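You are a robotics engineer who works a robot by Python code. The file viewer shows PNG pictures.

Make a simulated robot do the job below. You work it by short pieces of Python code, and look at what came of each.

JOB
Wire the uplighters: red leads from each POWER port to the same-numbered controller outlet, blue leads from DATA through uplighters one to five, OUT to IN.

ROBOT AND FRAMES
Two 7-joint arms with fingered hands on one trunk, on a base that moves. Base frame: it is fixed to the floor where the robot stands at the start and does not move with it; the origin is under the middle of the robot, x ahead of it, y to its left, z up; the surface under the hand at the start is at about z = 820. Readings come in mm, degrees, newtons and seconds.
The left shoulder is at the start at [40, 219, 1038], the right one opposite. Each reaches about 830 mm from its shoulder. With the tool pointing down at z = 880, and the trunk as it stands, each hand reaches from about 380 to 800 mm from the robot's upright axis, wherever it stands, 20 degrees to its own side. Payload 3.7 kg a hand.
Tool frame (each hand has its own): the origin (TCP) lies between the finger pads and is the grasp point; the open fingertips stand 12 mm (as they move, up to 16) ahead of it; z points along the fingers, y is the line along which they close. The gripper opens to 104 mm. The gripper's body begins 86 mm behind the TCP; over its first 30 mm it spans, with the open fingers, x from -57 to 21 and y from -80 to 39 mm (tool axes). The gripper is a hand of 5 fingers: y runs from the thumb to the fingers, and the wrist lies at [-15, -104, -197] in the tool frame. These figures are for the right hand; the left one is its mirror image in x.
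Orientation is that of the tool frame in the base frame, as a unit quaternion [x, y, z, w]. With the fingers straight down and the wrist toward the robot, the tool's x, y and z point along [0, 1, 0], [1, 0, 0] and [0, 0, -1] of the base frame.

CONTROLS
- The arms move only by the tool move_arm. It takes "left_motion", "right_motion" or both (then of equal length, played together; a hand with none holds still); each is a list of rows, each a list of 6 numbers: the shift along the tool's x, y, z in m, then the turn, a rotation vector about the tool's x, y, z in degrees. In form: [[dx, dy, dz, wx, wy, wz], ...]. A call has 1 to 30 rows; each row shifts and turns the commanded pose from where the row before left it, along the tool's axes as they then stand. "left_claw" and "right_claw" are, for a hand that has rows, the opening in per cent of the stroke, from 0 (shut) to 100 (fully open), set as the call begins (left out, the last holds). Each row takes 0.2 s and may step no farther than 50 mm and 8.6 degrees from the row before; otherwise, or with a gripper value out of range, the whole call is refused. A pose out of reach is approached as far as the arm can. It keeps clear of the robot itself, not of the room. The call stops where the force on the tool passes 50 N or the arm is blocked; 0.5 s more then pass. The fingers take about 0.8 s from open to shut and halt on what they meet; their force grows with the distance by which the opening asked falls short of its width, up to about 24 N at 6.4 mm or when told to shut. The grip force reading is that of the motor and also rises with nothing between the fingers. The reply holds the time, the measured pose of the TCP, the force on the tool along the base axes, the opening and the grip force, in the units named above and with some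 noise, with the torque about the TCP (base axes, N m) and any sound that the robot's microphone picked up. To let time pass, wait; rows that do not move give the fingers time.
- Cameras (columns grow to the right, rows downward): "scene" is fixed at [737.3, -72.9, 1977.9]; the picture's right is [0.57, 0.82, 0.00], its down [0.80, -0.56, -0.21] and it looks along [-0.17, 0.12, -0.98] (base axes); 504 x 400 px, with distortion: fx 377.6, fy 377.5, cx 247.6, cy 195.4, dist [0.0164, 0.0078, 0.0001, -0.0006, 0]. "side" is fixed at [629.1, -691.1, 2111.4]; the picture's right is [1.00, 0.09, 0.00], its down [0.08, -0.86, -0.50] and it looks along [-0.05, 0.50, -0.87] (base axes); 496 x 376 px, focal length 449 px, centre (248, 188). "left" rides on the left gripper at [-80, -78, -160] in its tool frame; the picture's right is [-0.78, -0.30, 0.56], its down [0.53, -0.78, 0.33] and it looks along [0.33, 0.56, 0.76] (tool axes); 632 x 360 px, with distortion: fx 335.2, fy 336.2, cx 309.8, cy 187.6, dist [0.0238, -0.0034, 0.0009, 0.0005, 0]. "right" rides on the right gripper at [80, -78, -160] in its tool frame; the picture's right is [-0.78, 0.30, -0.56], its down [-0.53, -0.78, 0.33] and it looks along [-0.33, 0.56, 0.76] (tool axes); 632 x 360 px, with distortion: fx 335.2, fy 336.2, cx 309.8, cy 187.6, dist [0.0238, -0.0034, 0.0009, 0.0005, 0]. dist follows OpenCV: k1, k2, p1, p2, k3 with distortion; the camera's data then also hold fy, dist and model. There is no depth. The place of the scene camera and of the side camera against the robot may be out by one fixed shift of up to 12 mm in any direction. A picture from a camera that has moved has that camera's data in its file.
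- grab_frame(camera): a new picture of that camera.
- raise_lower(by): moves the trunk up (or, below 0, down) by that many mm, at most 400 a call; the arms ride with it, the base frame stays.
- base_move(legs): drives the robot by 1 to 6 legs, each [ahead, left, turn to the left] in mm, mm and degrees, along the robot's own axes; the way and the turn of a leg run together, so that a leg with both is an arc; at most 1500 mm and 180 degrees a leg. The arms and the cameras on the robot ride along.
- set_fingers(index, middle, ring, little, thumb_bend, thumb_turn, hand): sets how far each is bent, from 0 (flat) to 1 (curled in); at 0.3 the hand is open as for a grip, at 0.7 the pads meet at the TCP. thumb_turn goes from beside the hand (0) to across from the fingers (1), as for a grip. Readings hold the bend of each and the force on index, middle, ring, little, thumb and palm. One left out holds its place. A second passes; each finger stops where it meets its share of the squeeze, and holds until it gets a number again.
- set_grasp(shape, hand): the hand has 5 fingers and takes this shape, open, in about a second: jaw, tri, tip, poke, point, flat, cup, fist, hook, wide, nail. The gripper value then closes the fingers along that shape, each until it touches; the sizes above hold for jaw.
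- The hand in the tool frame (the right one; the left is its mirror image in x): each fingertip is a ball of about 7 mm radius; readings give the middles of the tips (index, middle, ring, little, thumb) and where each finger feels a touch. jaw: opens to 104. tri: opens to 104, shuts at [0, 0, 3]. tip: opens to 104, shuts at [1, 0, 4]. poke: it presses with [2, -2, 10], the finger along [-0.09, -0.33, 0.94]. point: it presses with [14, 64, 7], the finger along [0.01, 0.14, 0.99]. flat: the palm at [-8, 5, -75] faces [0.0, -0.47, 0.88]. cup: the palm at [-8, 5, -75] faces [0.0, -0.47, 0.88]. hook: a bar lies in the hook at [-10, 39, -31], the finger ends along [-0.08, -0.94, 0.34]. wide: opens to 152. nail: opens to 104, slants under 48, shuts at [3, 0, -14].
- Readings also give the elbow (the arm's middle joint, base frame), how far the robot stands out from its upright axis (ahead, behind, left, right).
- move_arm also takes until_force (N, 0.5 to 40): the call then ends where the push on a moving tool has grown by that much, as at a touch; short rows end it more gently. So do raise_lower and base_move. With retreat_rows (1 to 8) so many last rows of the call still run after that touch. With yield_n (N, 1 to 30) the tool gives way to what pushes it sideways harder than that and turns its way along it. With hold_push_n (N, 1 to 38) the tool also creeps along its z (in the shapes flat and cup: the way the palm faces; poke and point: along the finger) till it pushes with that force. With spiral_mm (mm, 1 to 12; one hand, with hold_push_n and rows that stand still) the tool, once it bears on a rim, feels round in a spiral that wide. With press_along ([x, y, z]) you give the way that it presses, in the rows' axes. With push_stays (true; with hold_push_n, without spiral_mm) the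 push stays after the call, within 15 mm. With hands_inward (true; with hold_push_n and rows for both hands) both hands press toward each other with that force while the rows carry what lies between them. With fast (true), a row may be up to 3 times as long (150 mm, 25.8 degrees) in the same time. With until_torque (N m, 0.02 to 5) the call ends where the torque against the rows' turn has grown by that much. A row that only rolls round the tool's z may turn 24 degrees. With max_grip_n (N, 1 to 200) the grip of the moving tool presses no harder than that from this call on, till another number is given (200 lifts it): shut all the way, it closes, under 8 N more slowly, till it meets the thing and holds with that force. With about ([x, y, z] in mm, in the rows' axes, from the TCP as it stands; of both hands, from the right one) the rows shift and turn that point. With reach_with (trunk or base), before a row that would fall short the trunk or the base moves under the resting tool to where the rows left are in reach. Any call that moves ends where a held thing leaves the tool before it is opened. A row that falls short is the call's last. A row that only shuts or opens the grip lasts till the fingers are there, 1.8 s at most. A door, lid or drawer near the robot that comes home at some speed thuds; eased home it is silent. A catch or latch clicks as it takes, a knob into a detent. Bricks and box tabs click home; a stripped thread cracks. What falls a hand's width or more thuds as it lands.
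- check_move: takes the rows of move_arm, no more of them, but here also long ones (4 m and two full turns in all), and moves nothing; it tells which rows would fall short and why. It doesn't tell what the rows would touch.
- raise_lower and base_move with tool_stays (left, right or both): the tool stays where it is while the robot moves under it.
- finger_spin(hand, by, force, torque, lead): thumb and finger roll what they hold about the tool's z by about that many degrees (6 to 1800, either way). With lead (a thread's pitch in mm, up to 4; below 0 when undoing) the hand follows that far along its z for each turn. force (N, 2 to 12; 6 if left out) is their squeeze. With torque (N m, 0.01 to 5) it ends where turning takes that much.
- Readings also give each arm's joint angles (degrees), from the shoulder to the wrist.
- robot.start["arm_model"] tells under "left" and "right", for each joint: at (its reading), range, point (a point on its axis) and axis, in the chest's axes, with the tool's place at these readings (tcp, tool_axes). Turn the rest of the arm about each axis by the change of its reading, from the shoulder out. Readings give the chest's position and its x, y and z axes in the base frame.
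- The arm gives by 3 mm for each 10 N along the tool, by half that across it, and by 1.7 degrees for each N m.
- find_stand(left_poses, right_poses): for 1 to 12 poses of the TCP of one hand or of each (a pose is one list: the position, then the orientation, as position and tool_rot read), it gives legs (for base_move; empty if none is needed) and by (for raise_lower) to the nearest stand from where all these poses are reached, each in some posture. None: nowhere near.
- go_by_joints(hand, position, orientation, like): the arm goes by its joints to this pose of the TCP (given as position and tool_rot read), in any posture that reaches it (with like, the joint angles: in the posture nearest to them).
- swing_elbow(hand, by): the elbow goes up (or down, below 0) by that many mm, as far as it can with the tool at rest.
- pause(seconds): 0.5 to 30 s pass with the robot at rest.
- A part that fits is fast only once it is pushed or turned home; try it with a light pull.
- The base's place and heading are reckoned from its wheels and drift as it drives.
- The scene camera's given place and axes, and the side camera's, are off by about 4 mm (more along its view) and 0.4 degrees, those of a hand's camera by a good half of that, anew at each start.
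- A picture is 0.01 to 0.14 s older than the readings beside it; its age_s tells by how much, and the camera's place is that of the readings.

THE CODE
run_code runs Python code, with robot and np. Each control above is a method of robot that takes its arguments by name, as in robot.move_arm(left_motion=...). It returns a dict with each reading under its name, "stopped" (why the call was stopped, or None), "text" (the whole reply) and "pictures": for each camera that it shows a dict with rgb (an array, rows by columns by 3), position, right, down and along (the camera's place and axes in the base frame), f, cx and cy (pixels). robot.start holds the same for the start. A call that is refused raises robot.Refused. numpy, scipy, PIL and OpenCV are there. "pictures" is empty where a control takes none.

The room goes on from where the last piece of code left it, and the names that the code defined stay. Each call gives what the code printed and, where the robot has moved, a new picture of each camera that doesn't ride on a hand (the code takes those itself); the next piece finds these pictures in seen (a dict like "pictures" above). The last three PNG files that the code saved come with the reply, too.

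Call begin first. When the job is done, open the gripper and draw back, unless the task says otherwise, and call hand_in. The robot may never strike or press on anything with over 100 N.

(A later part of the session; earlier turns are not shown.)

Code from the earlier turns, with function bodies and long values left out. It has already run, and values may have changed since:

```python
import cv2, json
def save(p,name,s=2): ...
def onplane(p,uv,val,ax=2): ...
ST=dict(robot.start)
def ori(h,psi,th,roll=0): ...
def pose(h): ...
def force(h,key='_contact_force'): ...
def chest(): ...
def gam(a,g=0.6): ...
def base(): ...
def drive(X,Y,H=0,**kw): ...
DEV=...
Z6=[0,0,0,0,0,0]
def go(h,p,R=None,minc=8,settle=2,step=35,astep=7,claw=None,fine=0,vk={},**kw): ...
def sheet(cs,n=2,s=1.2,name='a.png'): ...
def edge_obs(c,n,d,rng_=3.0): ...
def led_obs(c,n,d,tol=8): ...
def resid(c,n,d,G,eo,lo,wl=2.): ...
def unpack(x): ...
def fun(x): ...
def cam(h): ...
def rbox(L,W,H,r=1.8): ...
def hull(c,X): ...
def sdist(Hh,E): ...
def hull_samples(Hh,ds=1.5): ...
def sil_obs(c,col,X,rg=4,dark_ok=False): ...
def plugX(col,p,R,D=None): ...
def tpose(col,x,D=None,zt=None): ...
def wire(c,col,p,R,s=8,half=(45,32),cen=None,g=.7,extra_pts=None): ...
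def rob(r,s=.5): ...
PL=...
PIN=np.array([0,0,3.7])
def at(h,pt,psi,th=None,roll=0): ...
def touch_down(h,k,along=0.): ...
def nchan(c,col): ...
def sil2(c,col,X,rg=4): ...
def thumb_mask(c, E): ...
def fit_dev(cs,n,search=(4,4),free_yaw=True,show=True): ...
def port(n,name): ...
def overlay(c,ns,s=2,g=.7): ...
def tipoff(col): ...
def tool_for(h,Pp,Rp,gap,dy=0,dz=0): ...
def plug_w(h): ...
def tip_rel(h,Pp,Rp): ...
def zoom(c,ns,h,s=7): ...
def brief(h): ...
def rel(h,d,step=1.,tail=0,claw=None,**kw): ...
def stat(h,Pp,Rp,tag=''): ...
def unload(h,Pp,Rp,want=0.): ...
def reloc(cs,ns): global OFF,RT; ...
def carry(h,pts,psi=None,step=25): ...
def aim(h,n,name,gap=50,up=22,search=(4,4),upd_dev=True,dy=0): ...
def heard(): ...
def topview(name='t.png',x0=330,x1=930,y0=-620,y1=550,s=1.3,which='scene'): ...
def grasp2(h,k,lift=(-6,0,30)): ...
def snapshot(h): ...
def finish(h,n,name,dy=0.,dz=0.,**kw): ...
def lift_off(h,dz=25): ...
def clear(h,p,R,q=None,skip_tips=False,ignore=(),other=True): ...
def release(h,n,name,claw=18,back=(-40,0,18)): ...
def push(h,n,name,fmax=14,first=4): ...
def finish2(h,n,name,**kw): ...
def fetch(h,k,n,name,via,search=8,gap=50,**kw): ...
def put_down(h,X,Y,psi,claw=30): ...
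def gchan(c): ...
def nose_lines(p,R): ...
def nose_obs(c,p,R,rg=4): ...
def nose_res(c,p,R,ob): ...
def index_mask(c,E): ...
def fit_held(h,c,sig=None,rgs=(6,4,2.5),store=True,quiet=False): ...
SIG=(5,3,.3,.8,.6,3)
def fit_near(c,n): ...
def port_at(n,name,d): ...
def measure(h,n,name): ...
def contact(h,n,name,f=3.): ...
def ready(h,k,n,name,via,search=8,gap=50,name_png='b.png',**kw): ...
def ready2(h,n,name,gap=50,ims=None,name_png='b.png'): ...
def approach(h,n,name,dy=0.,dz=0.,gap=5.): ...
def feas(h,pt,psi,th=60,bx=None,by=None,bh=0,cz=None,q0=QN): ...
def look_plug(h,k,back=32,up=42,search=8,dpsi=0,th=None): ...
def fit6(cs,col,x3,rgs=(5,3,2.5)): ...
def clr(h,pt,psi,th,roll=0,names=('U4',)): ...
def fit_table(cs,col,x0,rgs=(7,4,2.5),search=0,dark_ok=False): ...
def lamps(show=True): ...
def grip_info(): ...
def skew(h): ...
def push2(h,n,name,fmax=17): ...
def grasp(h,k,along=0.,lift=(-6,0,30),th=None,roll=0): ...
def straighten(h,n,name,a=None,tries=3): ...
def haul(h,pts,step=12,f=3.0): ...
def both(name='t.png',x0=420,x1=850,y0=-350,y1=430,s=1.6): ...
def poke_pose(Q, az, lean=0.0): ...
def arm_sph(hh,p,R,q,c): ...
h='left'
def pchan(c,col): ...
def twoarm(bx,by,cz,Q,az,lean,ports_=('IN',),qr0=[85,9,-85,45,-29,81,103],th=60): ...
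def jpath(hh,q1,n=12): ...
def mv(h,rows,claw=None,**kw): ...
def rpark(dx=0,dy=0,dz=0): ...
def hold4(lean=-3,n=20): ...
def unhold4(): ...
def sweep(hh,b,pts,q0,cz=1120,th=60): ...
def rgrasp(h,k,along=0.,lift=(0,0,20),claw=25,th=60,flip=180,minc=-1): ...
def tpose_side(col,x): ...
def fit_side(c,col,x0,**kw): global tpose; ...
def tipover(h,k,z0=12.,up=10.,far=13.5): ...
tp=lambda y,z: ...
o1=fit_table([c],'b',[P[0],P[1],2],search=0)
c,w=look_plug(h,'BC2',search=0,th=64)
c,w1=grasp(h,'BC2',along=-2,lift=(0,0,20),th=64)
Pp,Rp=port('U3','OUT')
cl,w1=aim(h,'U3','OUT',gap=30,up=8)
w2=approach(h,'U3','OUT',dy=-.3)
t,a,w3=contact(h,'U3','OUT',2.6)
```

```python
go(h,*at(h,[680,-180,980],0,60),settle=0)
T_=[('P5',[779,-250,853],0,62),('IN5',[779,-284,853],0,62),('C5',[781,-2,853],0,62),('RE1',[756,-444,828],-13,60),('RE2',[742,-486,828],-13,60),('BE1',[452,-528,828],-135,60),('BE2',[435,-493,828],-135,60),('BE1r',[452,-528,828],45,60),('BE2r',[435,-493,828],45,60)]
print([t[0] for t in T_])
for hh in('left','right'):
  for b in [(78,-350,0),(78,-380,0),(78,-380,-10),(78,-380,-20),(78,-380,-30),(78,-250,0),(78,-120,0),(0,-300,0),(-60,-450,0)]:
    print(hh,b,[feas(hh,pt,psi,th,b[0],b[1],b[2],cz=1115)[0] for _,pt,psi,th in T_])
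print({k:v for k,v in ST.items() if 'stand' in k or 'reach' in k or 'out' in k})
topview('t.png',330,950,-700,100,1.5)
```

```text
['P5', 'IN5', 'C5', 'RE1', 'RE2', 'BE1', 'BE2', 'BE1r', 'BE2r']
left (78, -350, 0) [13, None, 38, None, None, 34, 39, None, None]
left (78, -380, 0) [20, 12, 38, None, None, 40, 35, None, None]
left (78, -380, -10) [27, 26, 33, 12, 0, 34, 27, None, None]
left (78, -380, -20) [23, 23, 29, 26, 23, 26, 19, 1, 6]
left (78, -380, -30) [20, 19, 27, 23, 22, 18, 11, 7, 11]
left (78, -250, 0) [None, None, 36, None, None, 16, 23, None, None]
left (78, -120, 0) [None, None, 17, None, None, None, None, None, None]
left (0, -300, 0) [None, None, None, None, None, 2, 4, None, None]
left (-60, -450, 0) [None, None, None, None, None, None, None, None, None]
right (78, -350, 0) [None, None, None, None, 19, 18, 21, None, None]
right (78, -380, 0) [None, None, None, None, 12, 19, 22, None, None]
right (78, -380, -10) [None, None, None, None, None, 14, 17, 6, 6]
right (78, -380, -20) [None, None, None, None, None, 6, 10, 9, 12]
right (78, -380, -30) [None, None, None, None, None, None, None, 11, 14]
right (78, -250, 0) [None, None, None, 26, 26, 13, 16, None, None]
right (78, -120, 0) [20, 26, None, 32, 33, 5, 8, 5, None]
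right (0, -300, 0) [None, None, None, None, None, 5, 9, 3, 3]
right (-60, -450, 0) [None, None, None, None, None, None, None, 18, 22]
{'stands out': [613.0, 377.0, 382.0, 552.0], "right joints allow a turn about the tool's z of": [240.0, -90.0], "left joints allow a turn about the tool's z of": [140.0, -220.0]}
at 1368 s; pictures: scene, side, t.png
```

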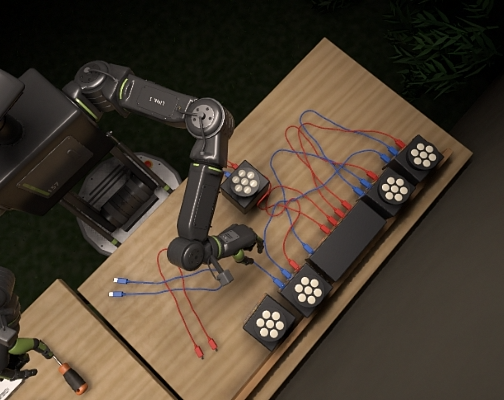

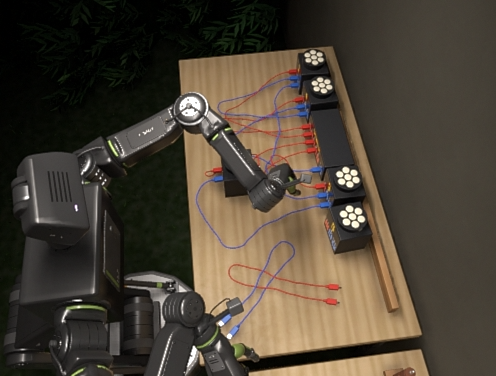

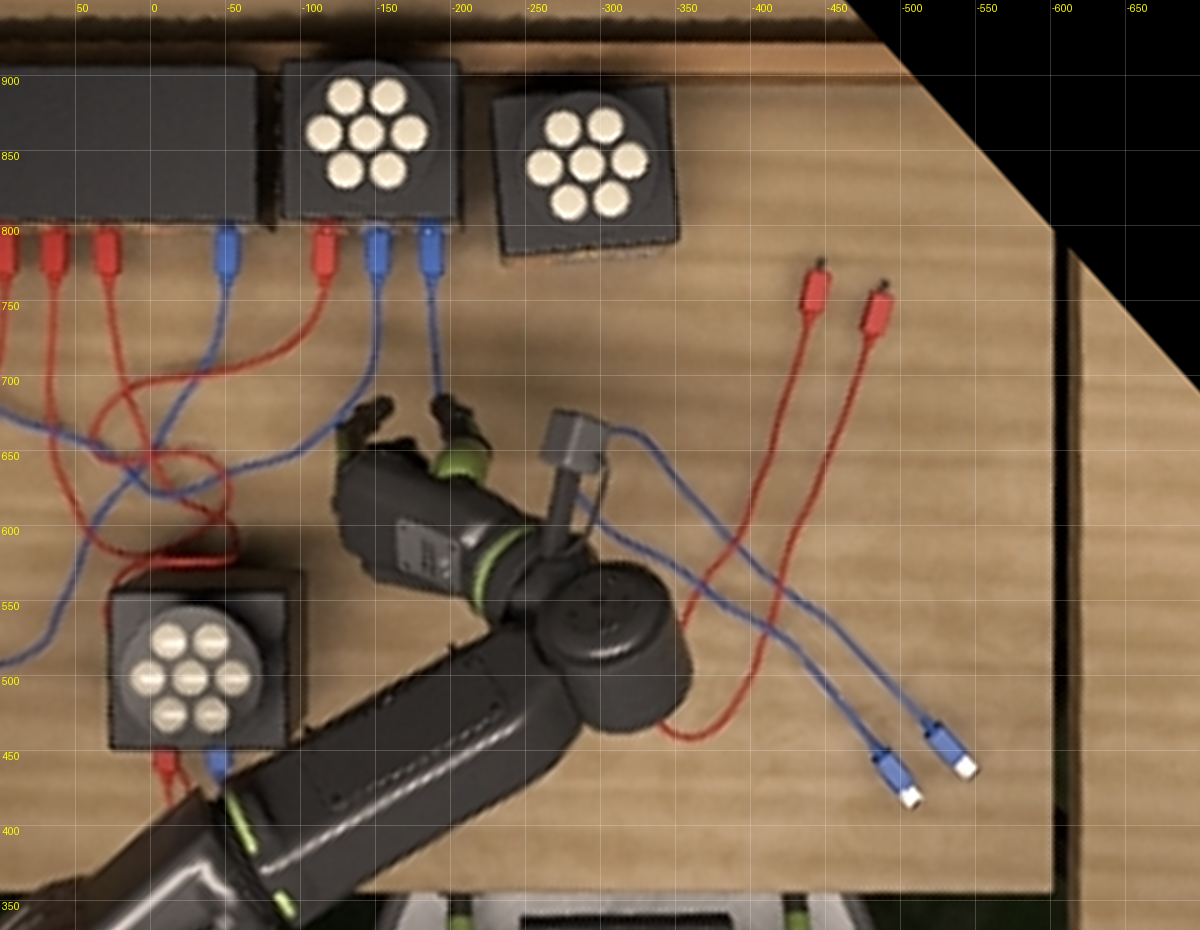

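```python
print(pose('right')[0],ST.get('right_elbow'))
c=cam('right'); save(gam(c['rgb'],.6),'a.png',2)
```

```text
[ 489.5 -664.3 1094.8] [434.8, -773.8, 1236.9]
at 1368 s; pictures: a.png
```

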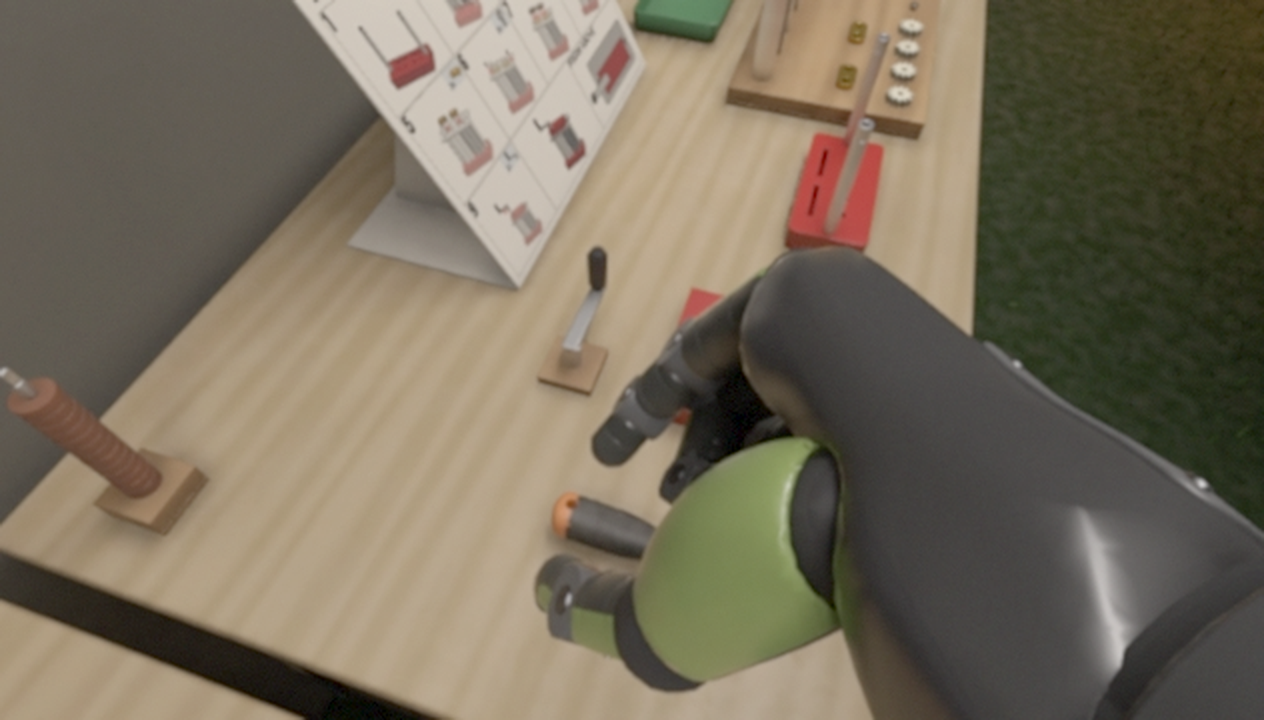

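```python
print(onplane(c,np.array([[150,490],[575,365],[835,200],[515,288],[350,245]])/2.,825.))
go('right',pose('right')[0]+[0,10,30],settle=0)
go(h,[640,-120,1060],ori(h,0,55),settle=0)
drive(78,-380,-18)
go(h,[700,-255,935],ori(h,0,48),settle=3); c=cam(h); reloc([c],['U3','U5']); brief(h); print(base(),pose('right')[0],chest())
save(overlay(cam(h),['U3','U5','C']),'a.png',1)
```

```text
[[  841.5  -695.1   825. ]
 [  590.5  -893.7   825. ]
 [  412.  -1168.7   825. ]
 [  670.8  -957.6   825. ]
 [  838.4  -959.5   825. ]]
drive [  75.3 -382.2  -18.8] None []
reloc [-1.3 -3.4 -1.4] [('U3', 40, 7), ('U5', 41, 7)] 1.31
l t 1374.4 p [ 702.8 -251.5  932.8] F [0.  0.  0.2] w 19.3 ff [0.0, 0.0, 0.0, 0.0, 0.0, 0.1] q [ 108   37 -122  102 -121  101    7]
(np.float64(80.81270276541477), np.float64(-396.2994254973636), np.float64(-17.398579062498072)) [ 377.7 -809.1 1125.1] (array([  79.8, -392.4, 1106.5]), array([[ 1. ,  0.3,  0. ],
       [-0.3,  1. , -0. ],
       [-0. ,  0. ,  1. ]]))
at 1374 s; pictures: scene, side, a.png
```

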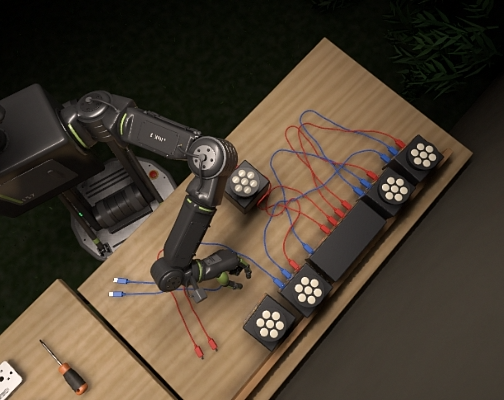

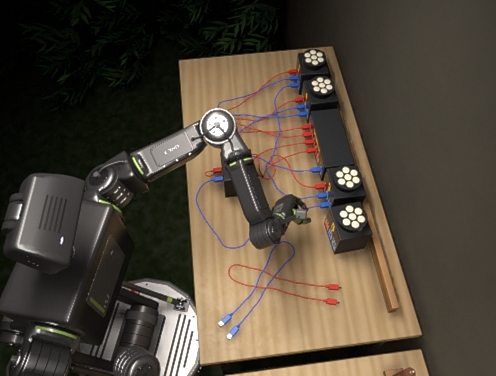

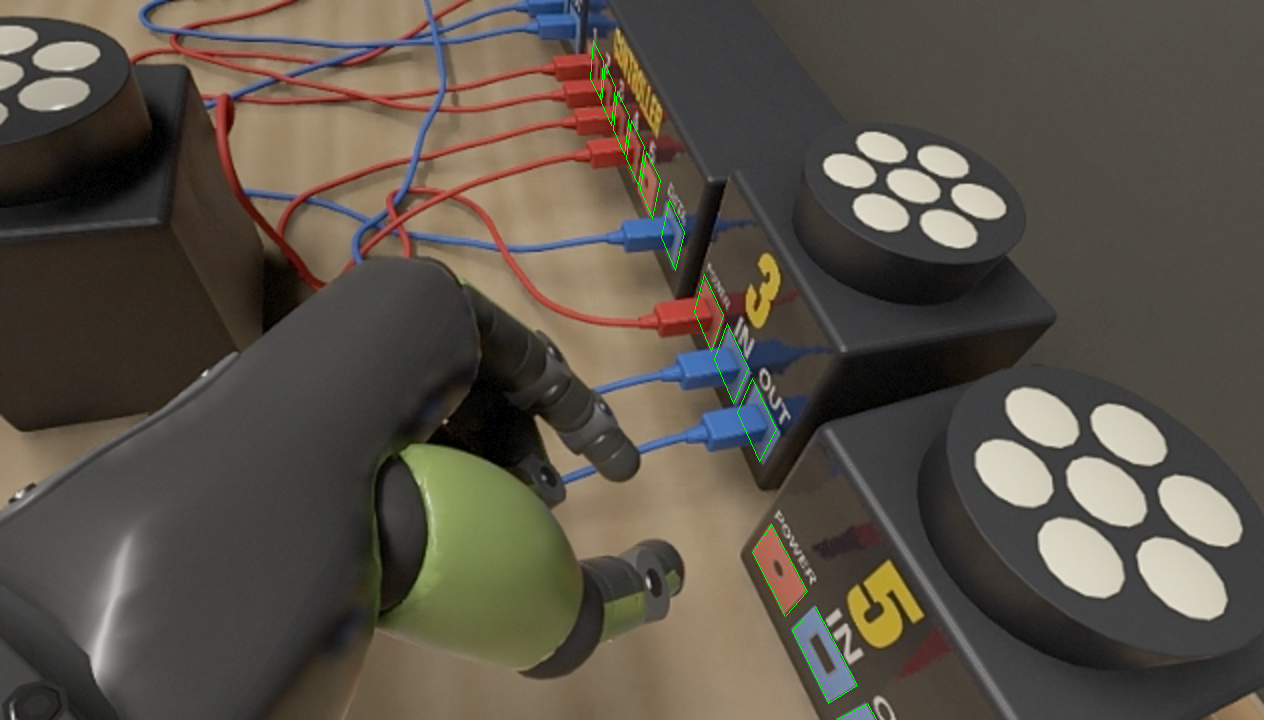

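```python
DEV['U3']=[794.8,-154.2,-0.2]; DEV['U5']=[776.9,-288.7,4.5]; DEV['U4']=[471.8,-49.2,0.]; DEV['C']=[796.4,32.0,-0.4]
for i in range(2): reloc([cam(h)],['U3','U5','C'])
print(base())
c=cam(h)
for n in('U3','U5','C'): fit_dev([c],n,(3,2))
save(overlay(c,['U3','U5','C']),'a.png',1)
```

```text
reloc [-0.2  0.3  0.3] [('U3', 42, 7), ('U5', 42, 7), ('C', 36, 0)] 0.33
reloc [ 0.  0. -0.] [('U3', 41, 7), ('U5', 42, 7), ('C', 37, 0)] 0.32
(np.float64(79.83101106054114), np.float64(-393.32911576051197), np.float64(-17.66208510263289))
U3 fit [ 794.9 -154.7   -0.3] shift [ 0.1 -0.5 -0.1] dz 0.16 edges 39 leds 7 cost 0.05
U5 fit [ 776.7 -288.6    4.4] shift [-0.2  0.1 -0.1] dz 0.24 edges 41 leds 7 cost 0.04
C fit [795.6  31.4  -0.4] shift [-0.8 -0.6  0. ] dz 0.0 edges 43 leds 0 cost 0.19
at 1374 s; pictures: a.png
```

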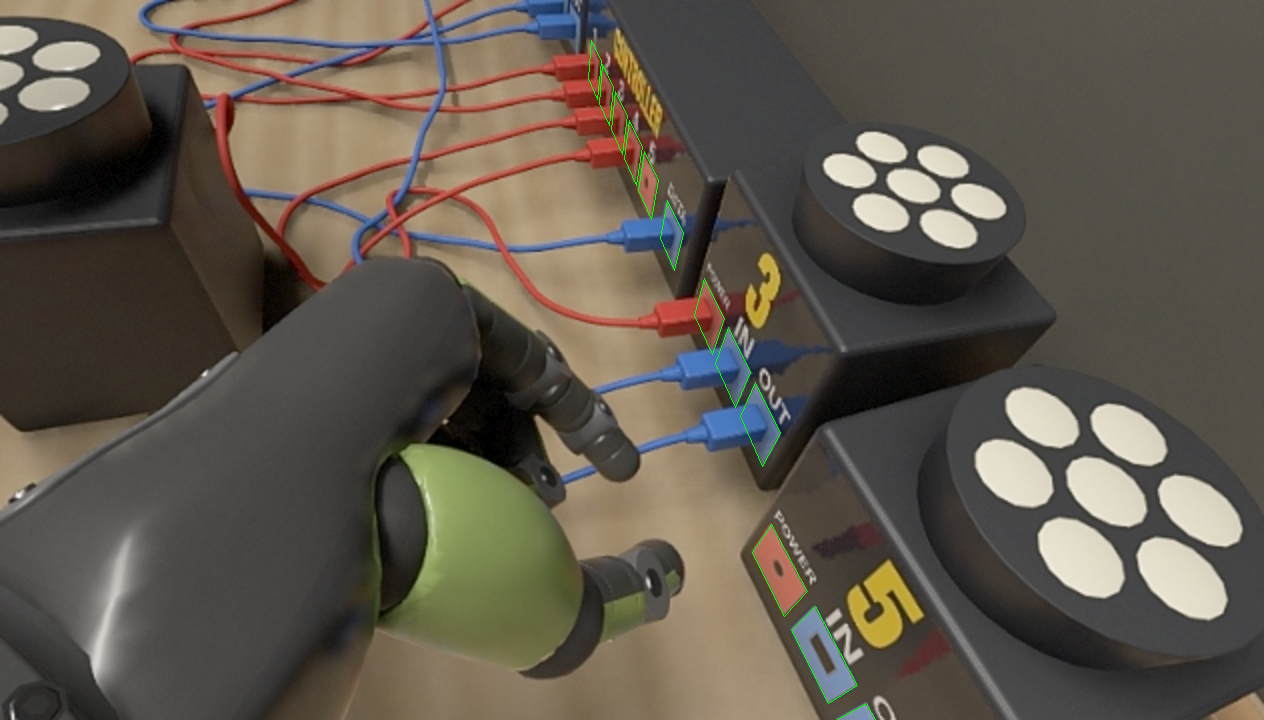

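```python
go(h,*at(h,[745,-278,870],0,55),settle=0,claw=1,minc=4)
go(h,*at(h,[760,-278,839],0,55),settle=2,minc=2,step=10)
r=rel(h,[36,0,0],step=1.5,until_force=8); brief(h); p,R=pose(h); print(p+R@PIN,ST.get(h+'_touch'))
rel(h,[-15,0,0],step=5,tail=1)
go(h,[715,-262,915],ori(h,0,52),settle=3,claw=27,minc=2)
print(lamps(False)); 
DEV['U5']=[794,-286,0.]; c=cam(h); d=fit_dev([c],'U5',(10,5)); DEV['U5']=d
save(overlay(c,['U3','U5','C']),'a.png',1)
```

```text
>> stopped in row 10 (force) 
l t 1379.5 p [ 765.6 -279.1  842.1] F [-2.3 -0.7 -0.8] w 0.1 ff [0.0, 0.0, 0.1, 0.0, 0.0, 0.0] q [  95   26 -122   75 -120   89   -5]
[ 767.8 -279.1  839.1] [[1.0, 27.2, -2.7], None, None, None, None]
{('scene', 'U3'): array([ 794.8, -154.4,    0. ]), ('scene', 'U5'): array([ 776.9, -288. ,    4.1]), ('side', 'U1'): array([795.1, 215.1,   2. ]), ('side', 'U3'): array([ 795.1, -154.3,   -0.3]), ('side', 'U5'): array([ 776.7, -289.6,    4.6])}
U5 fit [ 785.9 -286.6    1.1] shift [-8.1 -0.6  1.1] dz 0.0 edges 7 leds 0 cost 0.2
at 1382 s; pictures: scene, side, a.png
```

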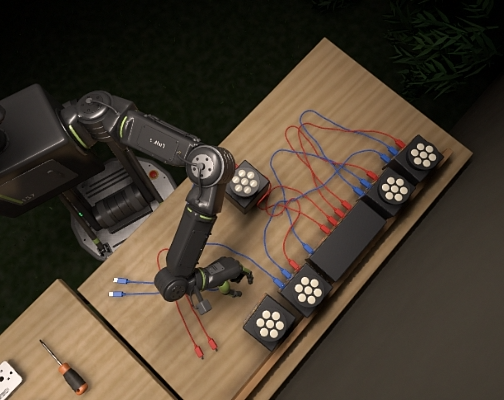

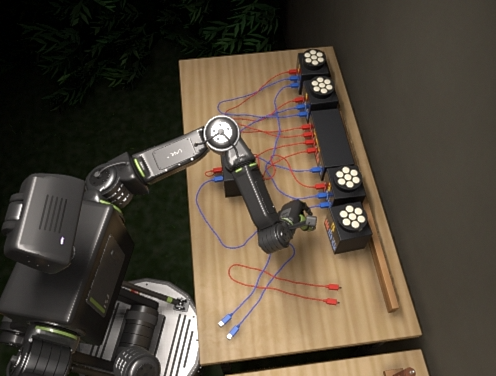

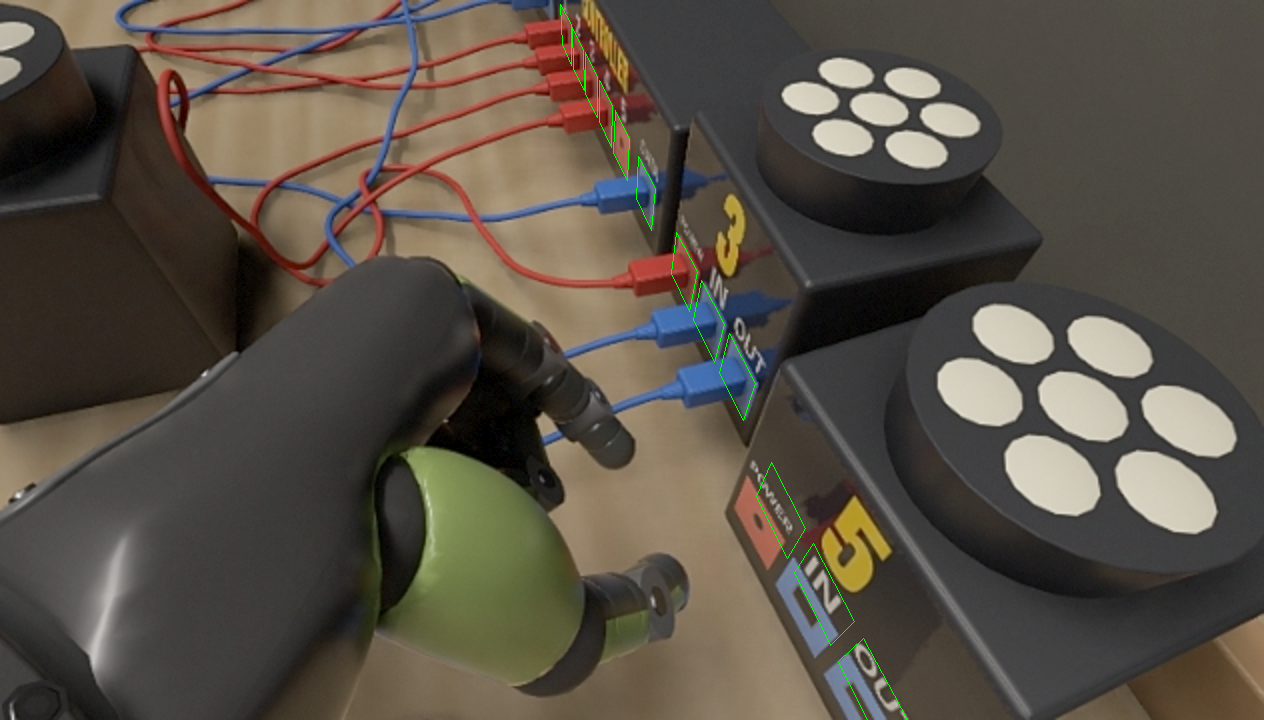

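```python
DEV['U5']=[776.8,-288.7,4.4]
go(h,*at(h,[745,-278,870],0,55),settle=0,claw=1,minc=4)
go(h,*at(h,[763,-278,839],0,55),settle=2,minc=0,step=10)
for i in range(24):
    r=rel(h,[1.5,0,0],step=1.5,tail=1); p,R=pose(h); F=force(h); print(np.round(p+R@PIN,1),F,end=' | ')
    if -F[0]>13: break
print(lamps(False))
```

```text
[ 765.6 -277.4  838. ] [0.4 0.2 0.1] | [ 765.6 -277.3  837.8] [-0.   0.4 -0.2] | [ 766.6 -278.5  837.9] [-0.  -0.6  0.7] | [ 767.9 -278.2  838.3] [-0.7  0.4 -0.4] | [ 768.4 -278.   838.3] [-4.1 -0.7  0.1] | [ 768.5 -278.   837.7] [-6.9  0.1  1.8] | [ 768.5 -278.   837.7] [-10.3   1.    2.8] | [ 768.6 -278.   837.7] [-13.6   1.9   1.7] | {('scene', 'U3'): array([ 794.8, -154.4,    0.1]), ('scene', 'U5'): array([ 776.9, -288.1,    4.2]), ('scene', 'U4'): array([473. , -49.8,  -0.1]), ('side', 'U1'): array([795.2, 215.1,   2.1]), ('side', 'U3'): array([ 795.1, -154.3,   -0.2]), ('side', 'U5'): array([ 776.7, -289.6,    4.6])}
at 1389 s; pictures: scene, side
```

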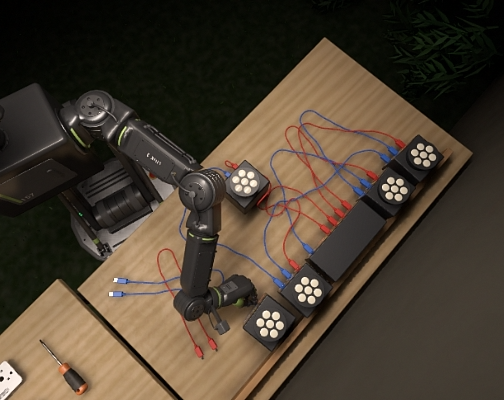

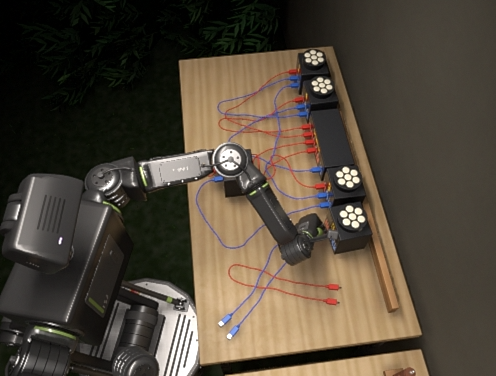

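```python
rel(h,[-20,0,0],step=4,tail=0)
go(h,*at(h,[720,-300,900],0,58),settle=0,claw=27,minc=2)
go(h,*at(h,[715,-400,890],-13,60),settle=0)
c,w=look_plug(h,'RE1',search=8); brief(h)
x2=fit_table([c],'r',PL['RE2'][1:],search=8); print(x2); PL['RE2'][1:]=list(x2[0])
save(c,'a.png',1.6); save(w,'b.png',1)
```

```text
RE1 fit [ 757.  -443.7  -12.8] n 77 cost 0.05 shift [1.  0.3 0.2]
l t 1394.8 p [ 720.5 -442.4  863.7] F [0.6 0.6 0.3] w 28.6 ff [0.0, 0.0, 0.1, 0.0, 0.0, 0.0] q [  96    8 -116   68 -115   93  -13]
(array([ 742.2, -484.7,  -15.3]), 86, np.float64(0.14))
at 1395 s; pictures: scene, side, a.png, b.png
```

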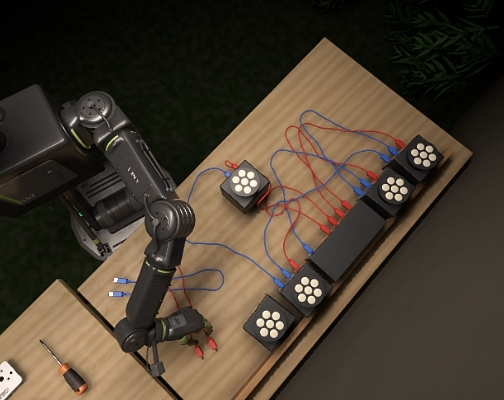

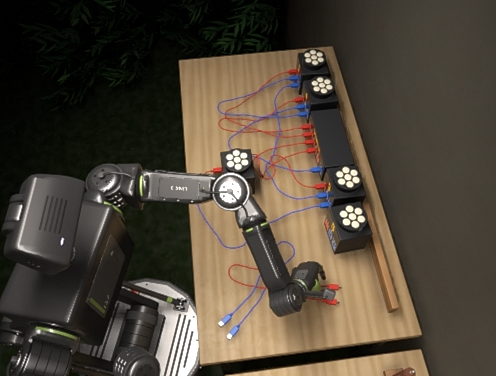

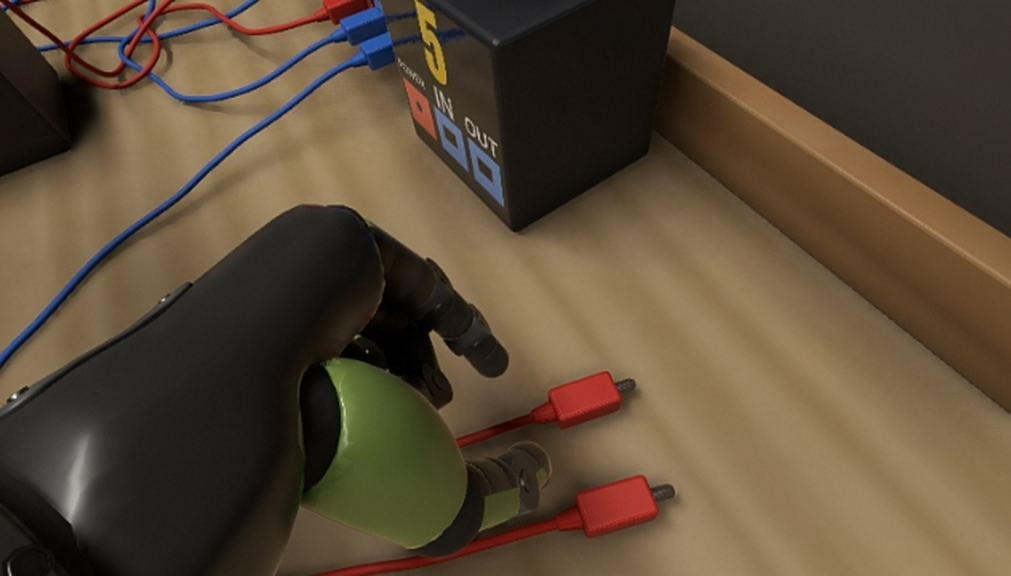

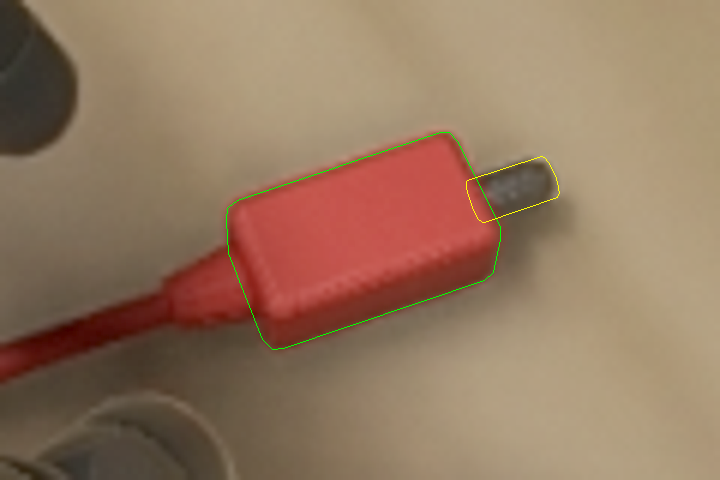

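```python
mv(h,[Z6]*2,23)
c,w=grasp(h,'RE1',along=-1.5,lift=(-4,0,25),th=64)
haul(h,[(735,-400,868,0),(715,-330,875,12),(712,-250,885,20)],step=15,f=2.5)
topview('t.png',330,850,-620,100,1.4)
haul(h,[(715,-140,890,22),(720,-40,888,15),(725,-4,880,0)],step=15,f=2.5)
c=cam(h); w1=fit_held(h,c,sig=SIG); fit_held(h,c,sig=(5,3,.3,.8,12,8),store=False)
sheet([w,w1],2,.7,'b.png'); topview('a.png',330,850,-620,100,1.4)
```

```text
>> stopped in row 10 (force) 
touch: pinch [1.8 0.1 9.2] [None, None, None, None, [6.6, -21.3, 12.4]]
closed F [ 0.9 -0.6  1.5]
l t 1403.7 p [ 752.2 -441.7  856.2] F [-0.3 -0.1 -0.3] w 9.7 ff [10.7, 0.0, 0.0, 0.0, 10.7, 0.0] q [  93    5 -116   55 -113   90  -23]
[[-1.2, 7.4, 4.1], None, None, None, [-2.4, -7.5, 3.3]]
held fit [ 0.4  1.9  0.  -0.1 -0.1  3.4] n 69 0 cost 0.028
l t 1414.6 p [ 711.3 -251.4  890.9] F [-0.3 -0.4 -0.4] w 10.7 ff [10.5, 0.0, 0.1, 0.1, 10.6, 0.0] q [ 100   29 -115   77 -106  106   -2]
l t 1426.8 p [721.7  -7.3 886.4] F [ 0.7 -0.   1.1] w 10.9 ff [10.6, 0.0, 0.0, 0.0, 10.6, 0.0] q [ 110   70 -124   94 -129   82  -37]
held fit [ 1.2 -1.2 -0.  -0.  -0.1  1.2] n 54 0 cost 0.027
held fit [ 1.4 -1.1 -0.  -0.  -3.4  0.2] n 54 0 cost 0.019
at 1427 s; pictures: scene, side, t.png, b.png, a.png
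```

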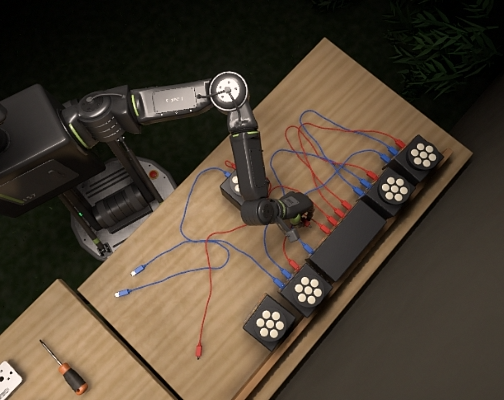

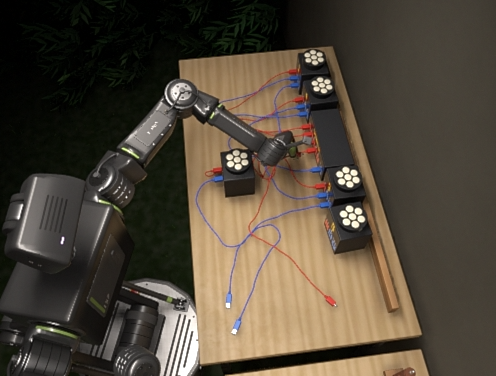

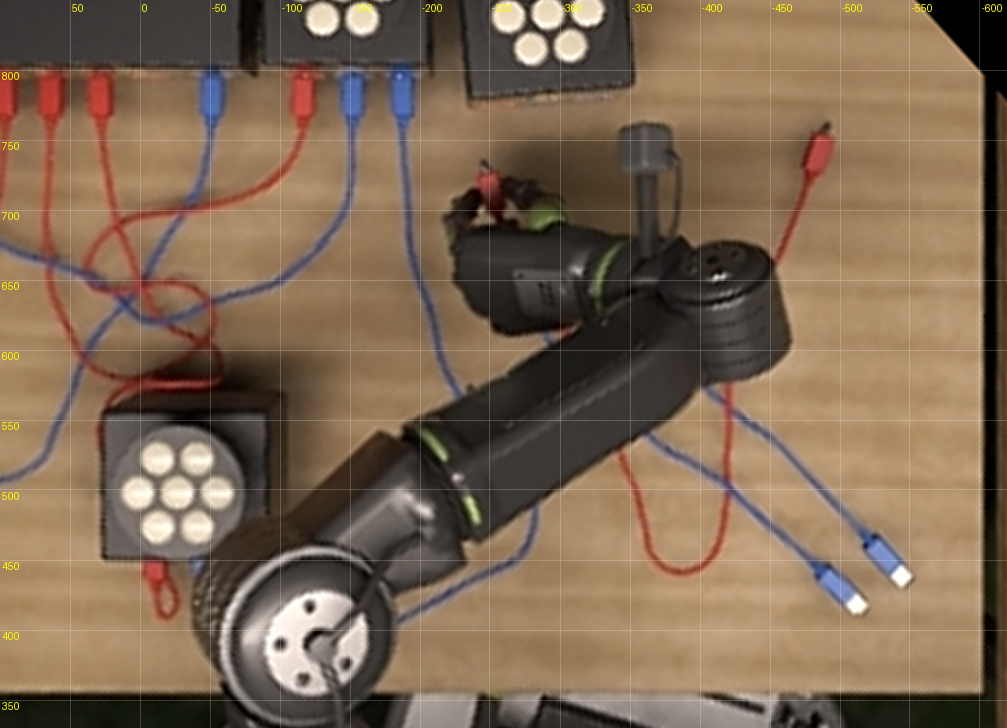

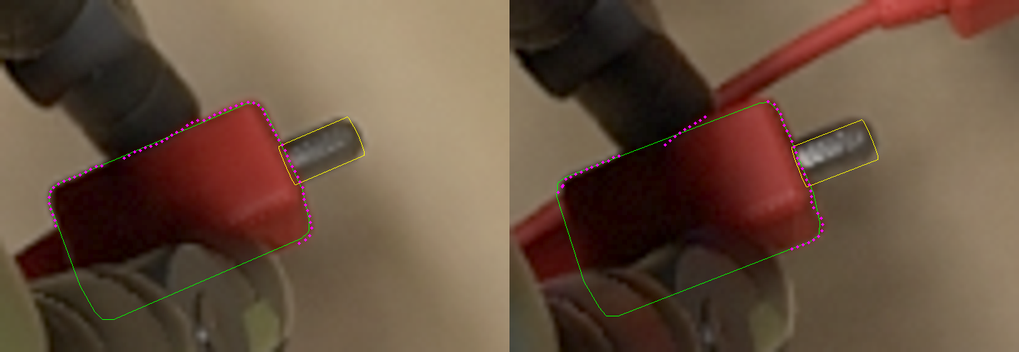

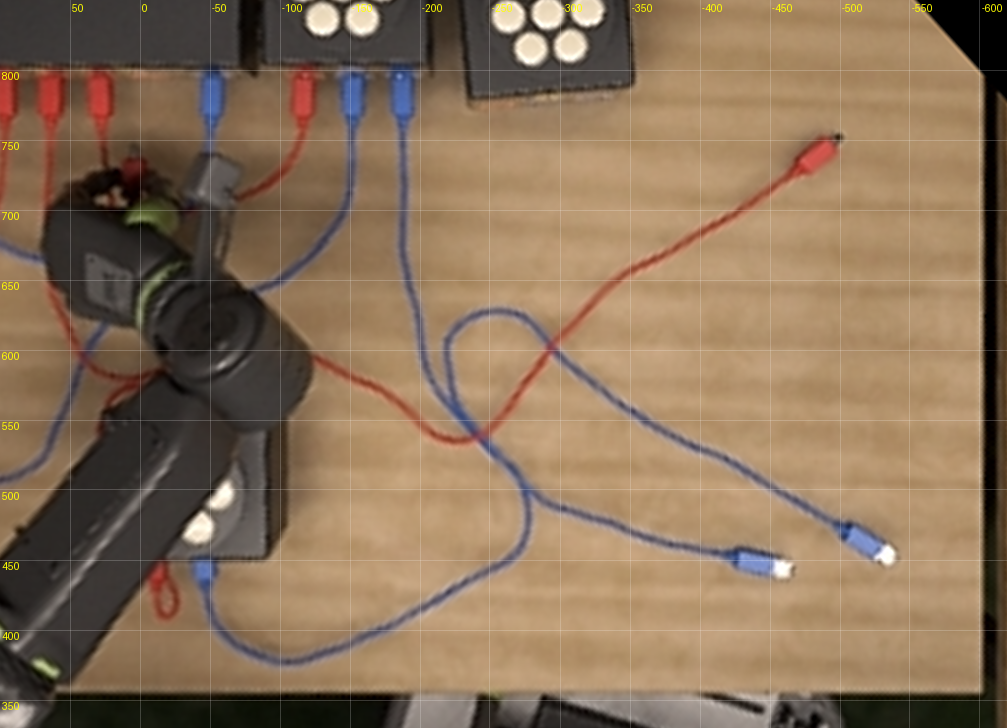

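```python
cl,w1=aim(h,'C','5',gap=36,up=16)
w2=approach(h,'C','5',dy=-.2,dz=-.4); print(skew(h))
t,a,w3=contact(h,'C','5',2.6); print(skew(h),ST.get(h+'_touch'))
sheet([cv2.resize(overlay(cl,['C']),(728,504)),gam(w1,.8),gam(w2,.8),gam(w3,.8)],2,.7,'b.png')
```

```text
held fit [-0.3 -1.6 -0.  -0.1 -0.1  1.7] n 66 0 cost 0.034
C fit [794.3  30.6  -0.2] shift [-2.1 -1.4  0.2] dz -0.05 edges 65 leds 0 cost 0.11
  seen: tip [-11.2   3.    1.7] ang [-0.3  0.2  0.6] dev shift [0. 0.] 0
  seen: tip [-6.3 -1.7  0.3] ang [-0.3  0.2 -0.3] dev shift [0. 0.] 0
  seen: tip [-5.4 -1.2  0.7] ang [-0.3  0.2  0. ] dev shift [0. 0.] 0
  seen: tip [-5.7  0.2  0.7] ang [-0.3  0.2 -0. ] dev shift [0. 0.] 0
-0.7
  >> stopped in row 12 (force) 
first tip [2.9 0.4 2.2] F [-1.7  1.4 -1.5] ff [19.1, 0.0, 0.0, 0.0, 17.7, 0.1] w 9.1
  seen: tip [3.8 0.8 2.2] ang [ 0.1  0.2 -1.6] dev shift [0. 0.] 0
-0.7999999999999999 [[-0.8, 8.0, 4.4], None, None, None, [-1.1, -6.7, 3.2]]
at 1435 s; pictures: scene, side, b.png
```

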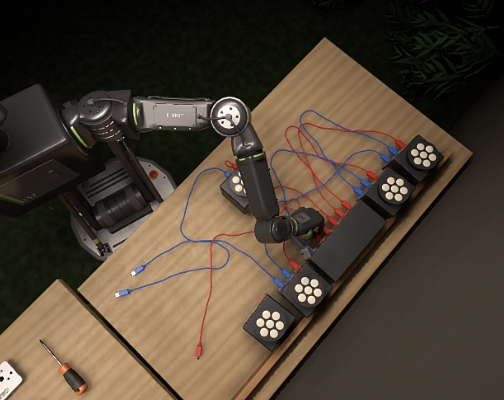

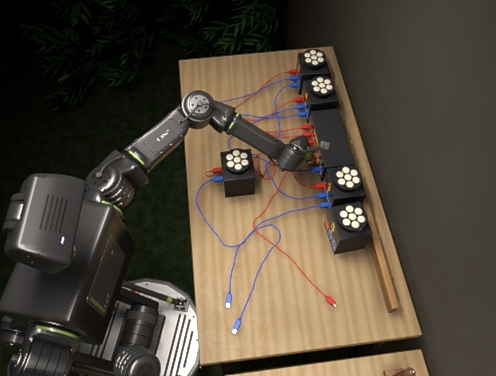

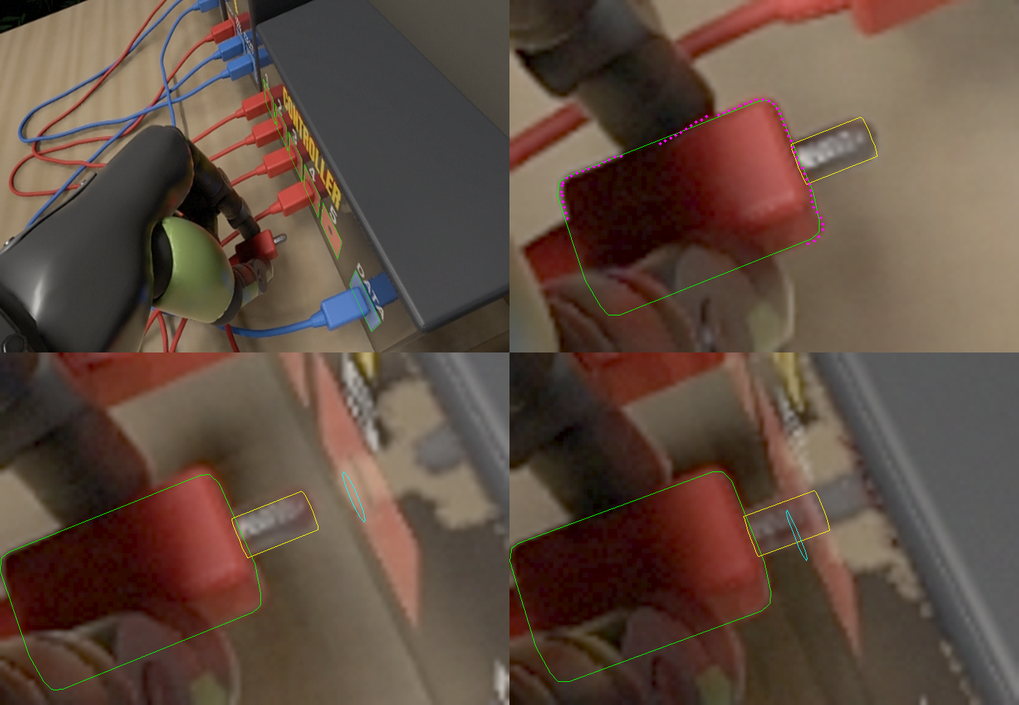

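```python
rel(h,[0.2,0.,-.7],step=.8,tail=1); res=finish2(h,'C','5')
```

```text
>>  ['heard: snap']
4.4/0.1:[-4.1  2.1 -0.3]k-1.2 6.8/1.0:[-6.4  1.3  1.6]k-1.4 7.5/2.1:[-7.5  1.4  0.6]k-2.4 8.3/2.6:[-9.3  1.3  0.2]k-1.2 9.2/2.0:[-11.7   2.    0.9]k-1.2 11.9/1.8:[-8.1  1.5  1. ]k-1.2S 11.2/1.6:[-10.5   0.7  -0.5]k-1.2
RESULT snap
l t 1449.5 p [780.5 -13.  859.5] F [ 0.  -1.4  1.4] w 19.9 ff [1.4, 0.0, 0.0, 0.0, 0.1, 0.0] q [ 101   59 -122   76 -125   74  -38]
C fit [796.   30.8  -0.3] shift [ 1.8  0.2 -0.1] dz 0.0 edges 61 leds 0 cost 0.11
at 1452 s; pictures: scene, side, a.png
```

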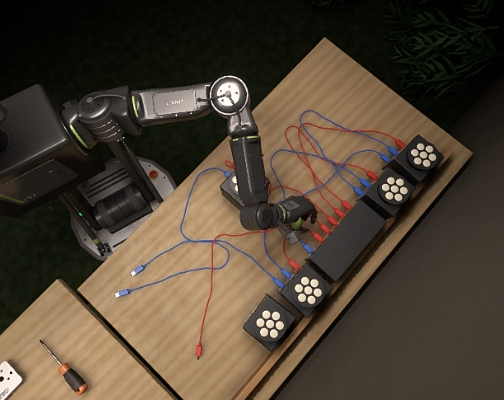

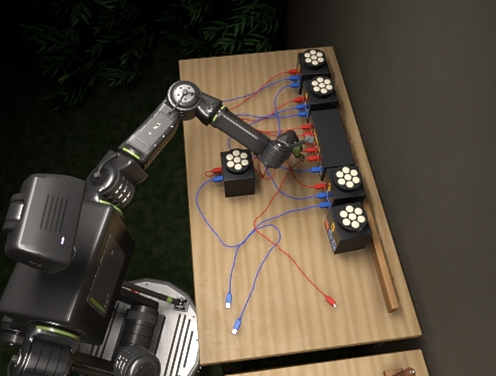

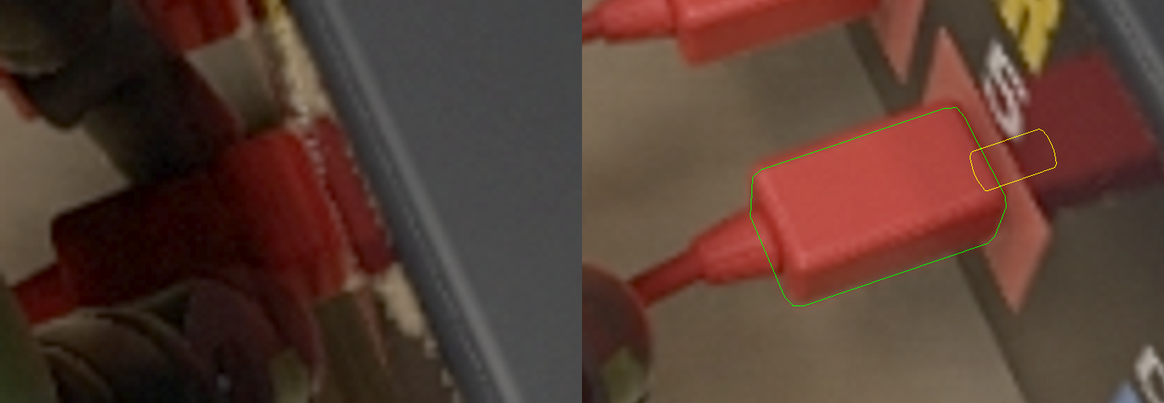

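```python
go(h,*at(h,[700,-60,960],0,60),settle=0,claw=27)
go(h,*at(h,[600,-230,960],-20,60),settle=0)
go(h,*at(h,[530,-300,900],-20,60),settle=3); c1=cam(h)
go(h,*at(h,[680,-420,900],-45,60),settle=0)
PL['RE2'][1:]=[740,-484,-55]
c,w=look_plug(h,'RE2',search=10); brief(h)
save(c1,'a.png',2); sheet([cv2.resize(c['rgb'],(843,480))[:,60:780],w],2,.8,'b.png')
```

```text
RE2 fit [ 740.  -482.3  -53.3] n 75 cost 0.04 shift [0.  1.7 1.7]
l t 1460.4 p [ 715.5 -459.8  865.1] F [ 0.6  0.1 -0.1] w 29.4 ff [0.0, 0.0, 0.0, 0.0, 0.0, 0.0] q [ 103   23 -124   91 -130   64  -31]
at 1460 s; pictures: scene, side, a.png, b.png
```

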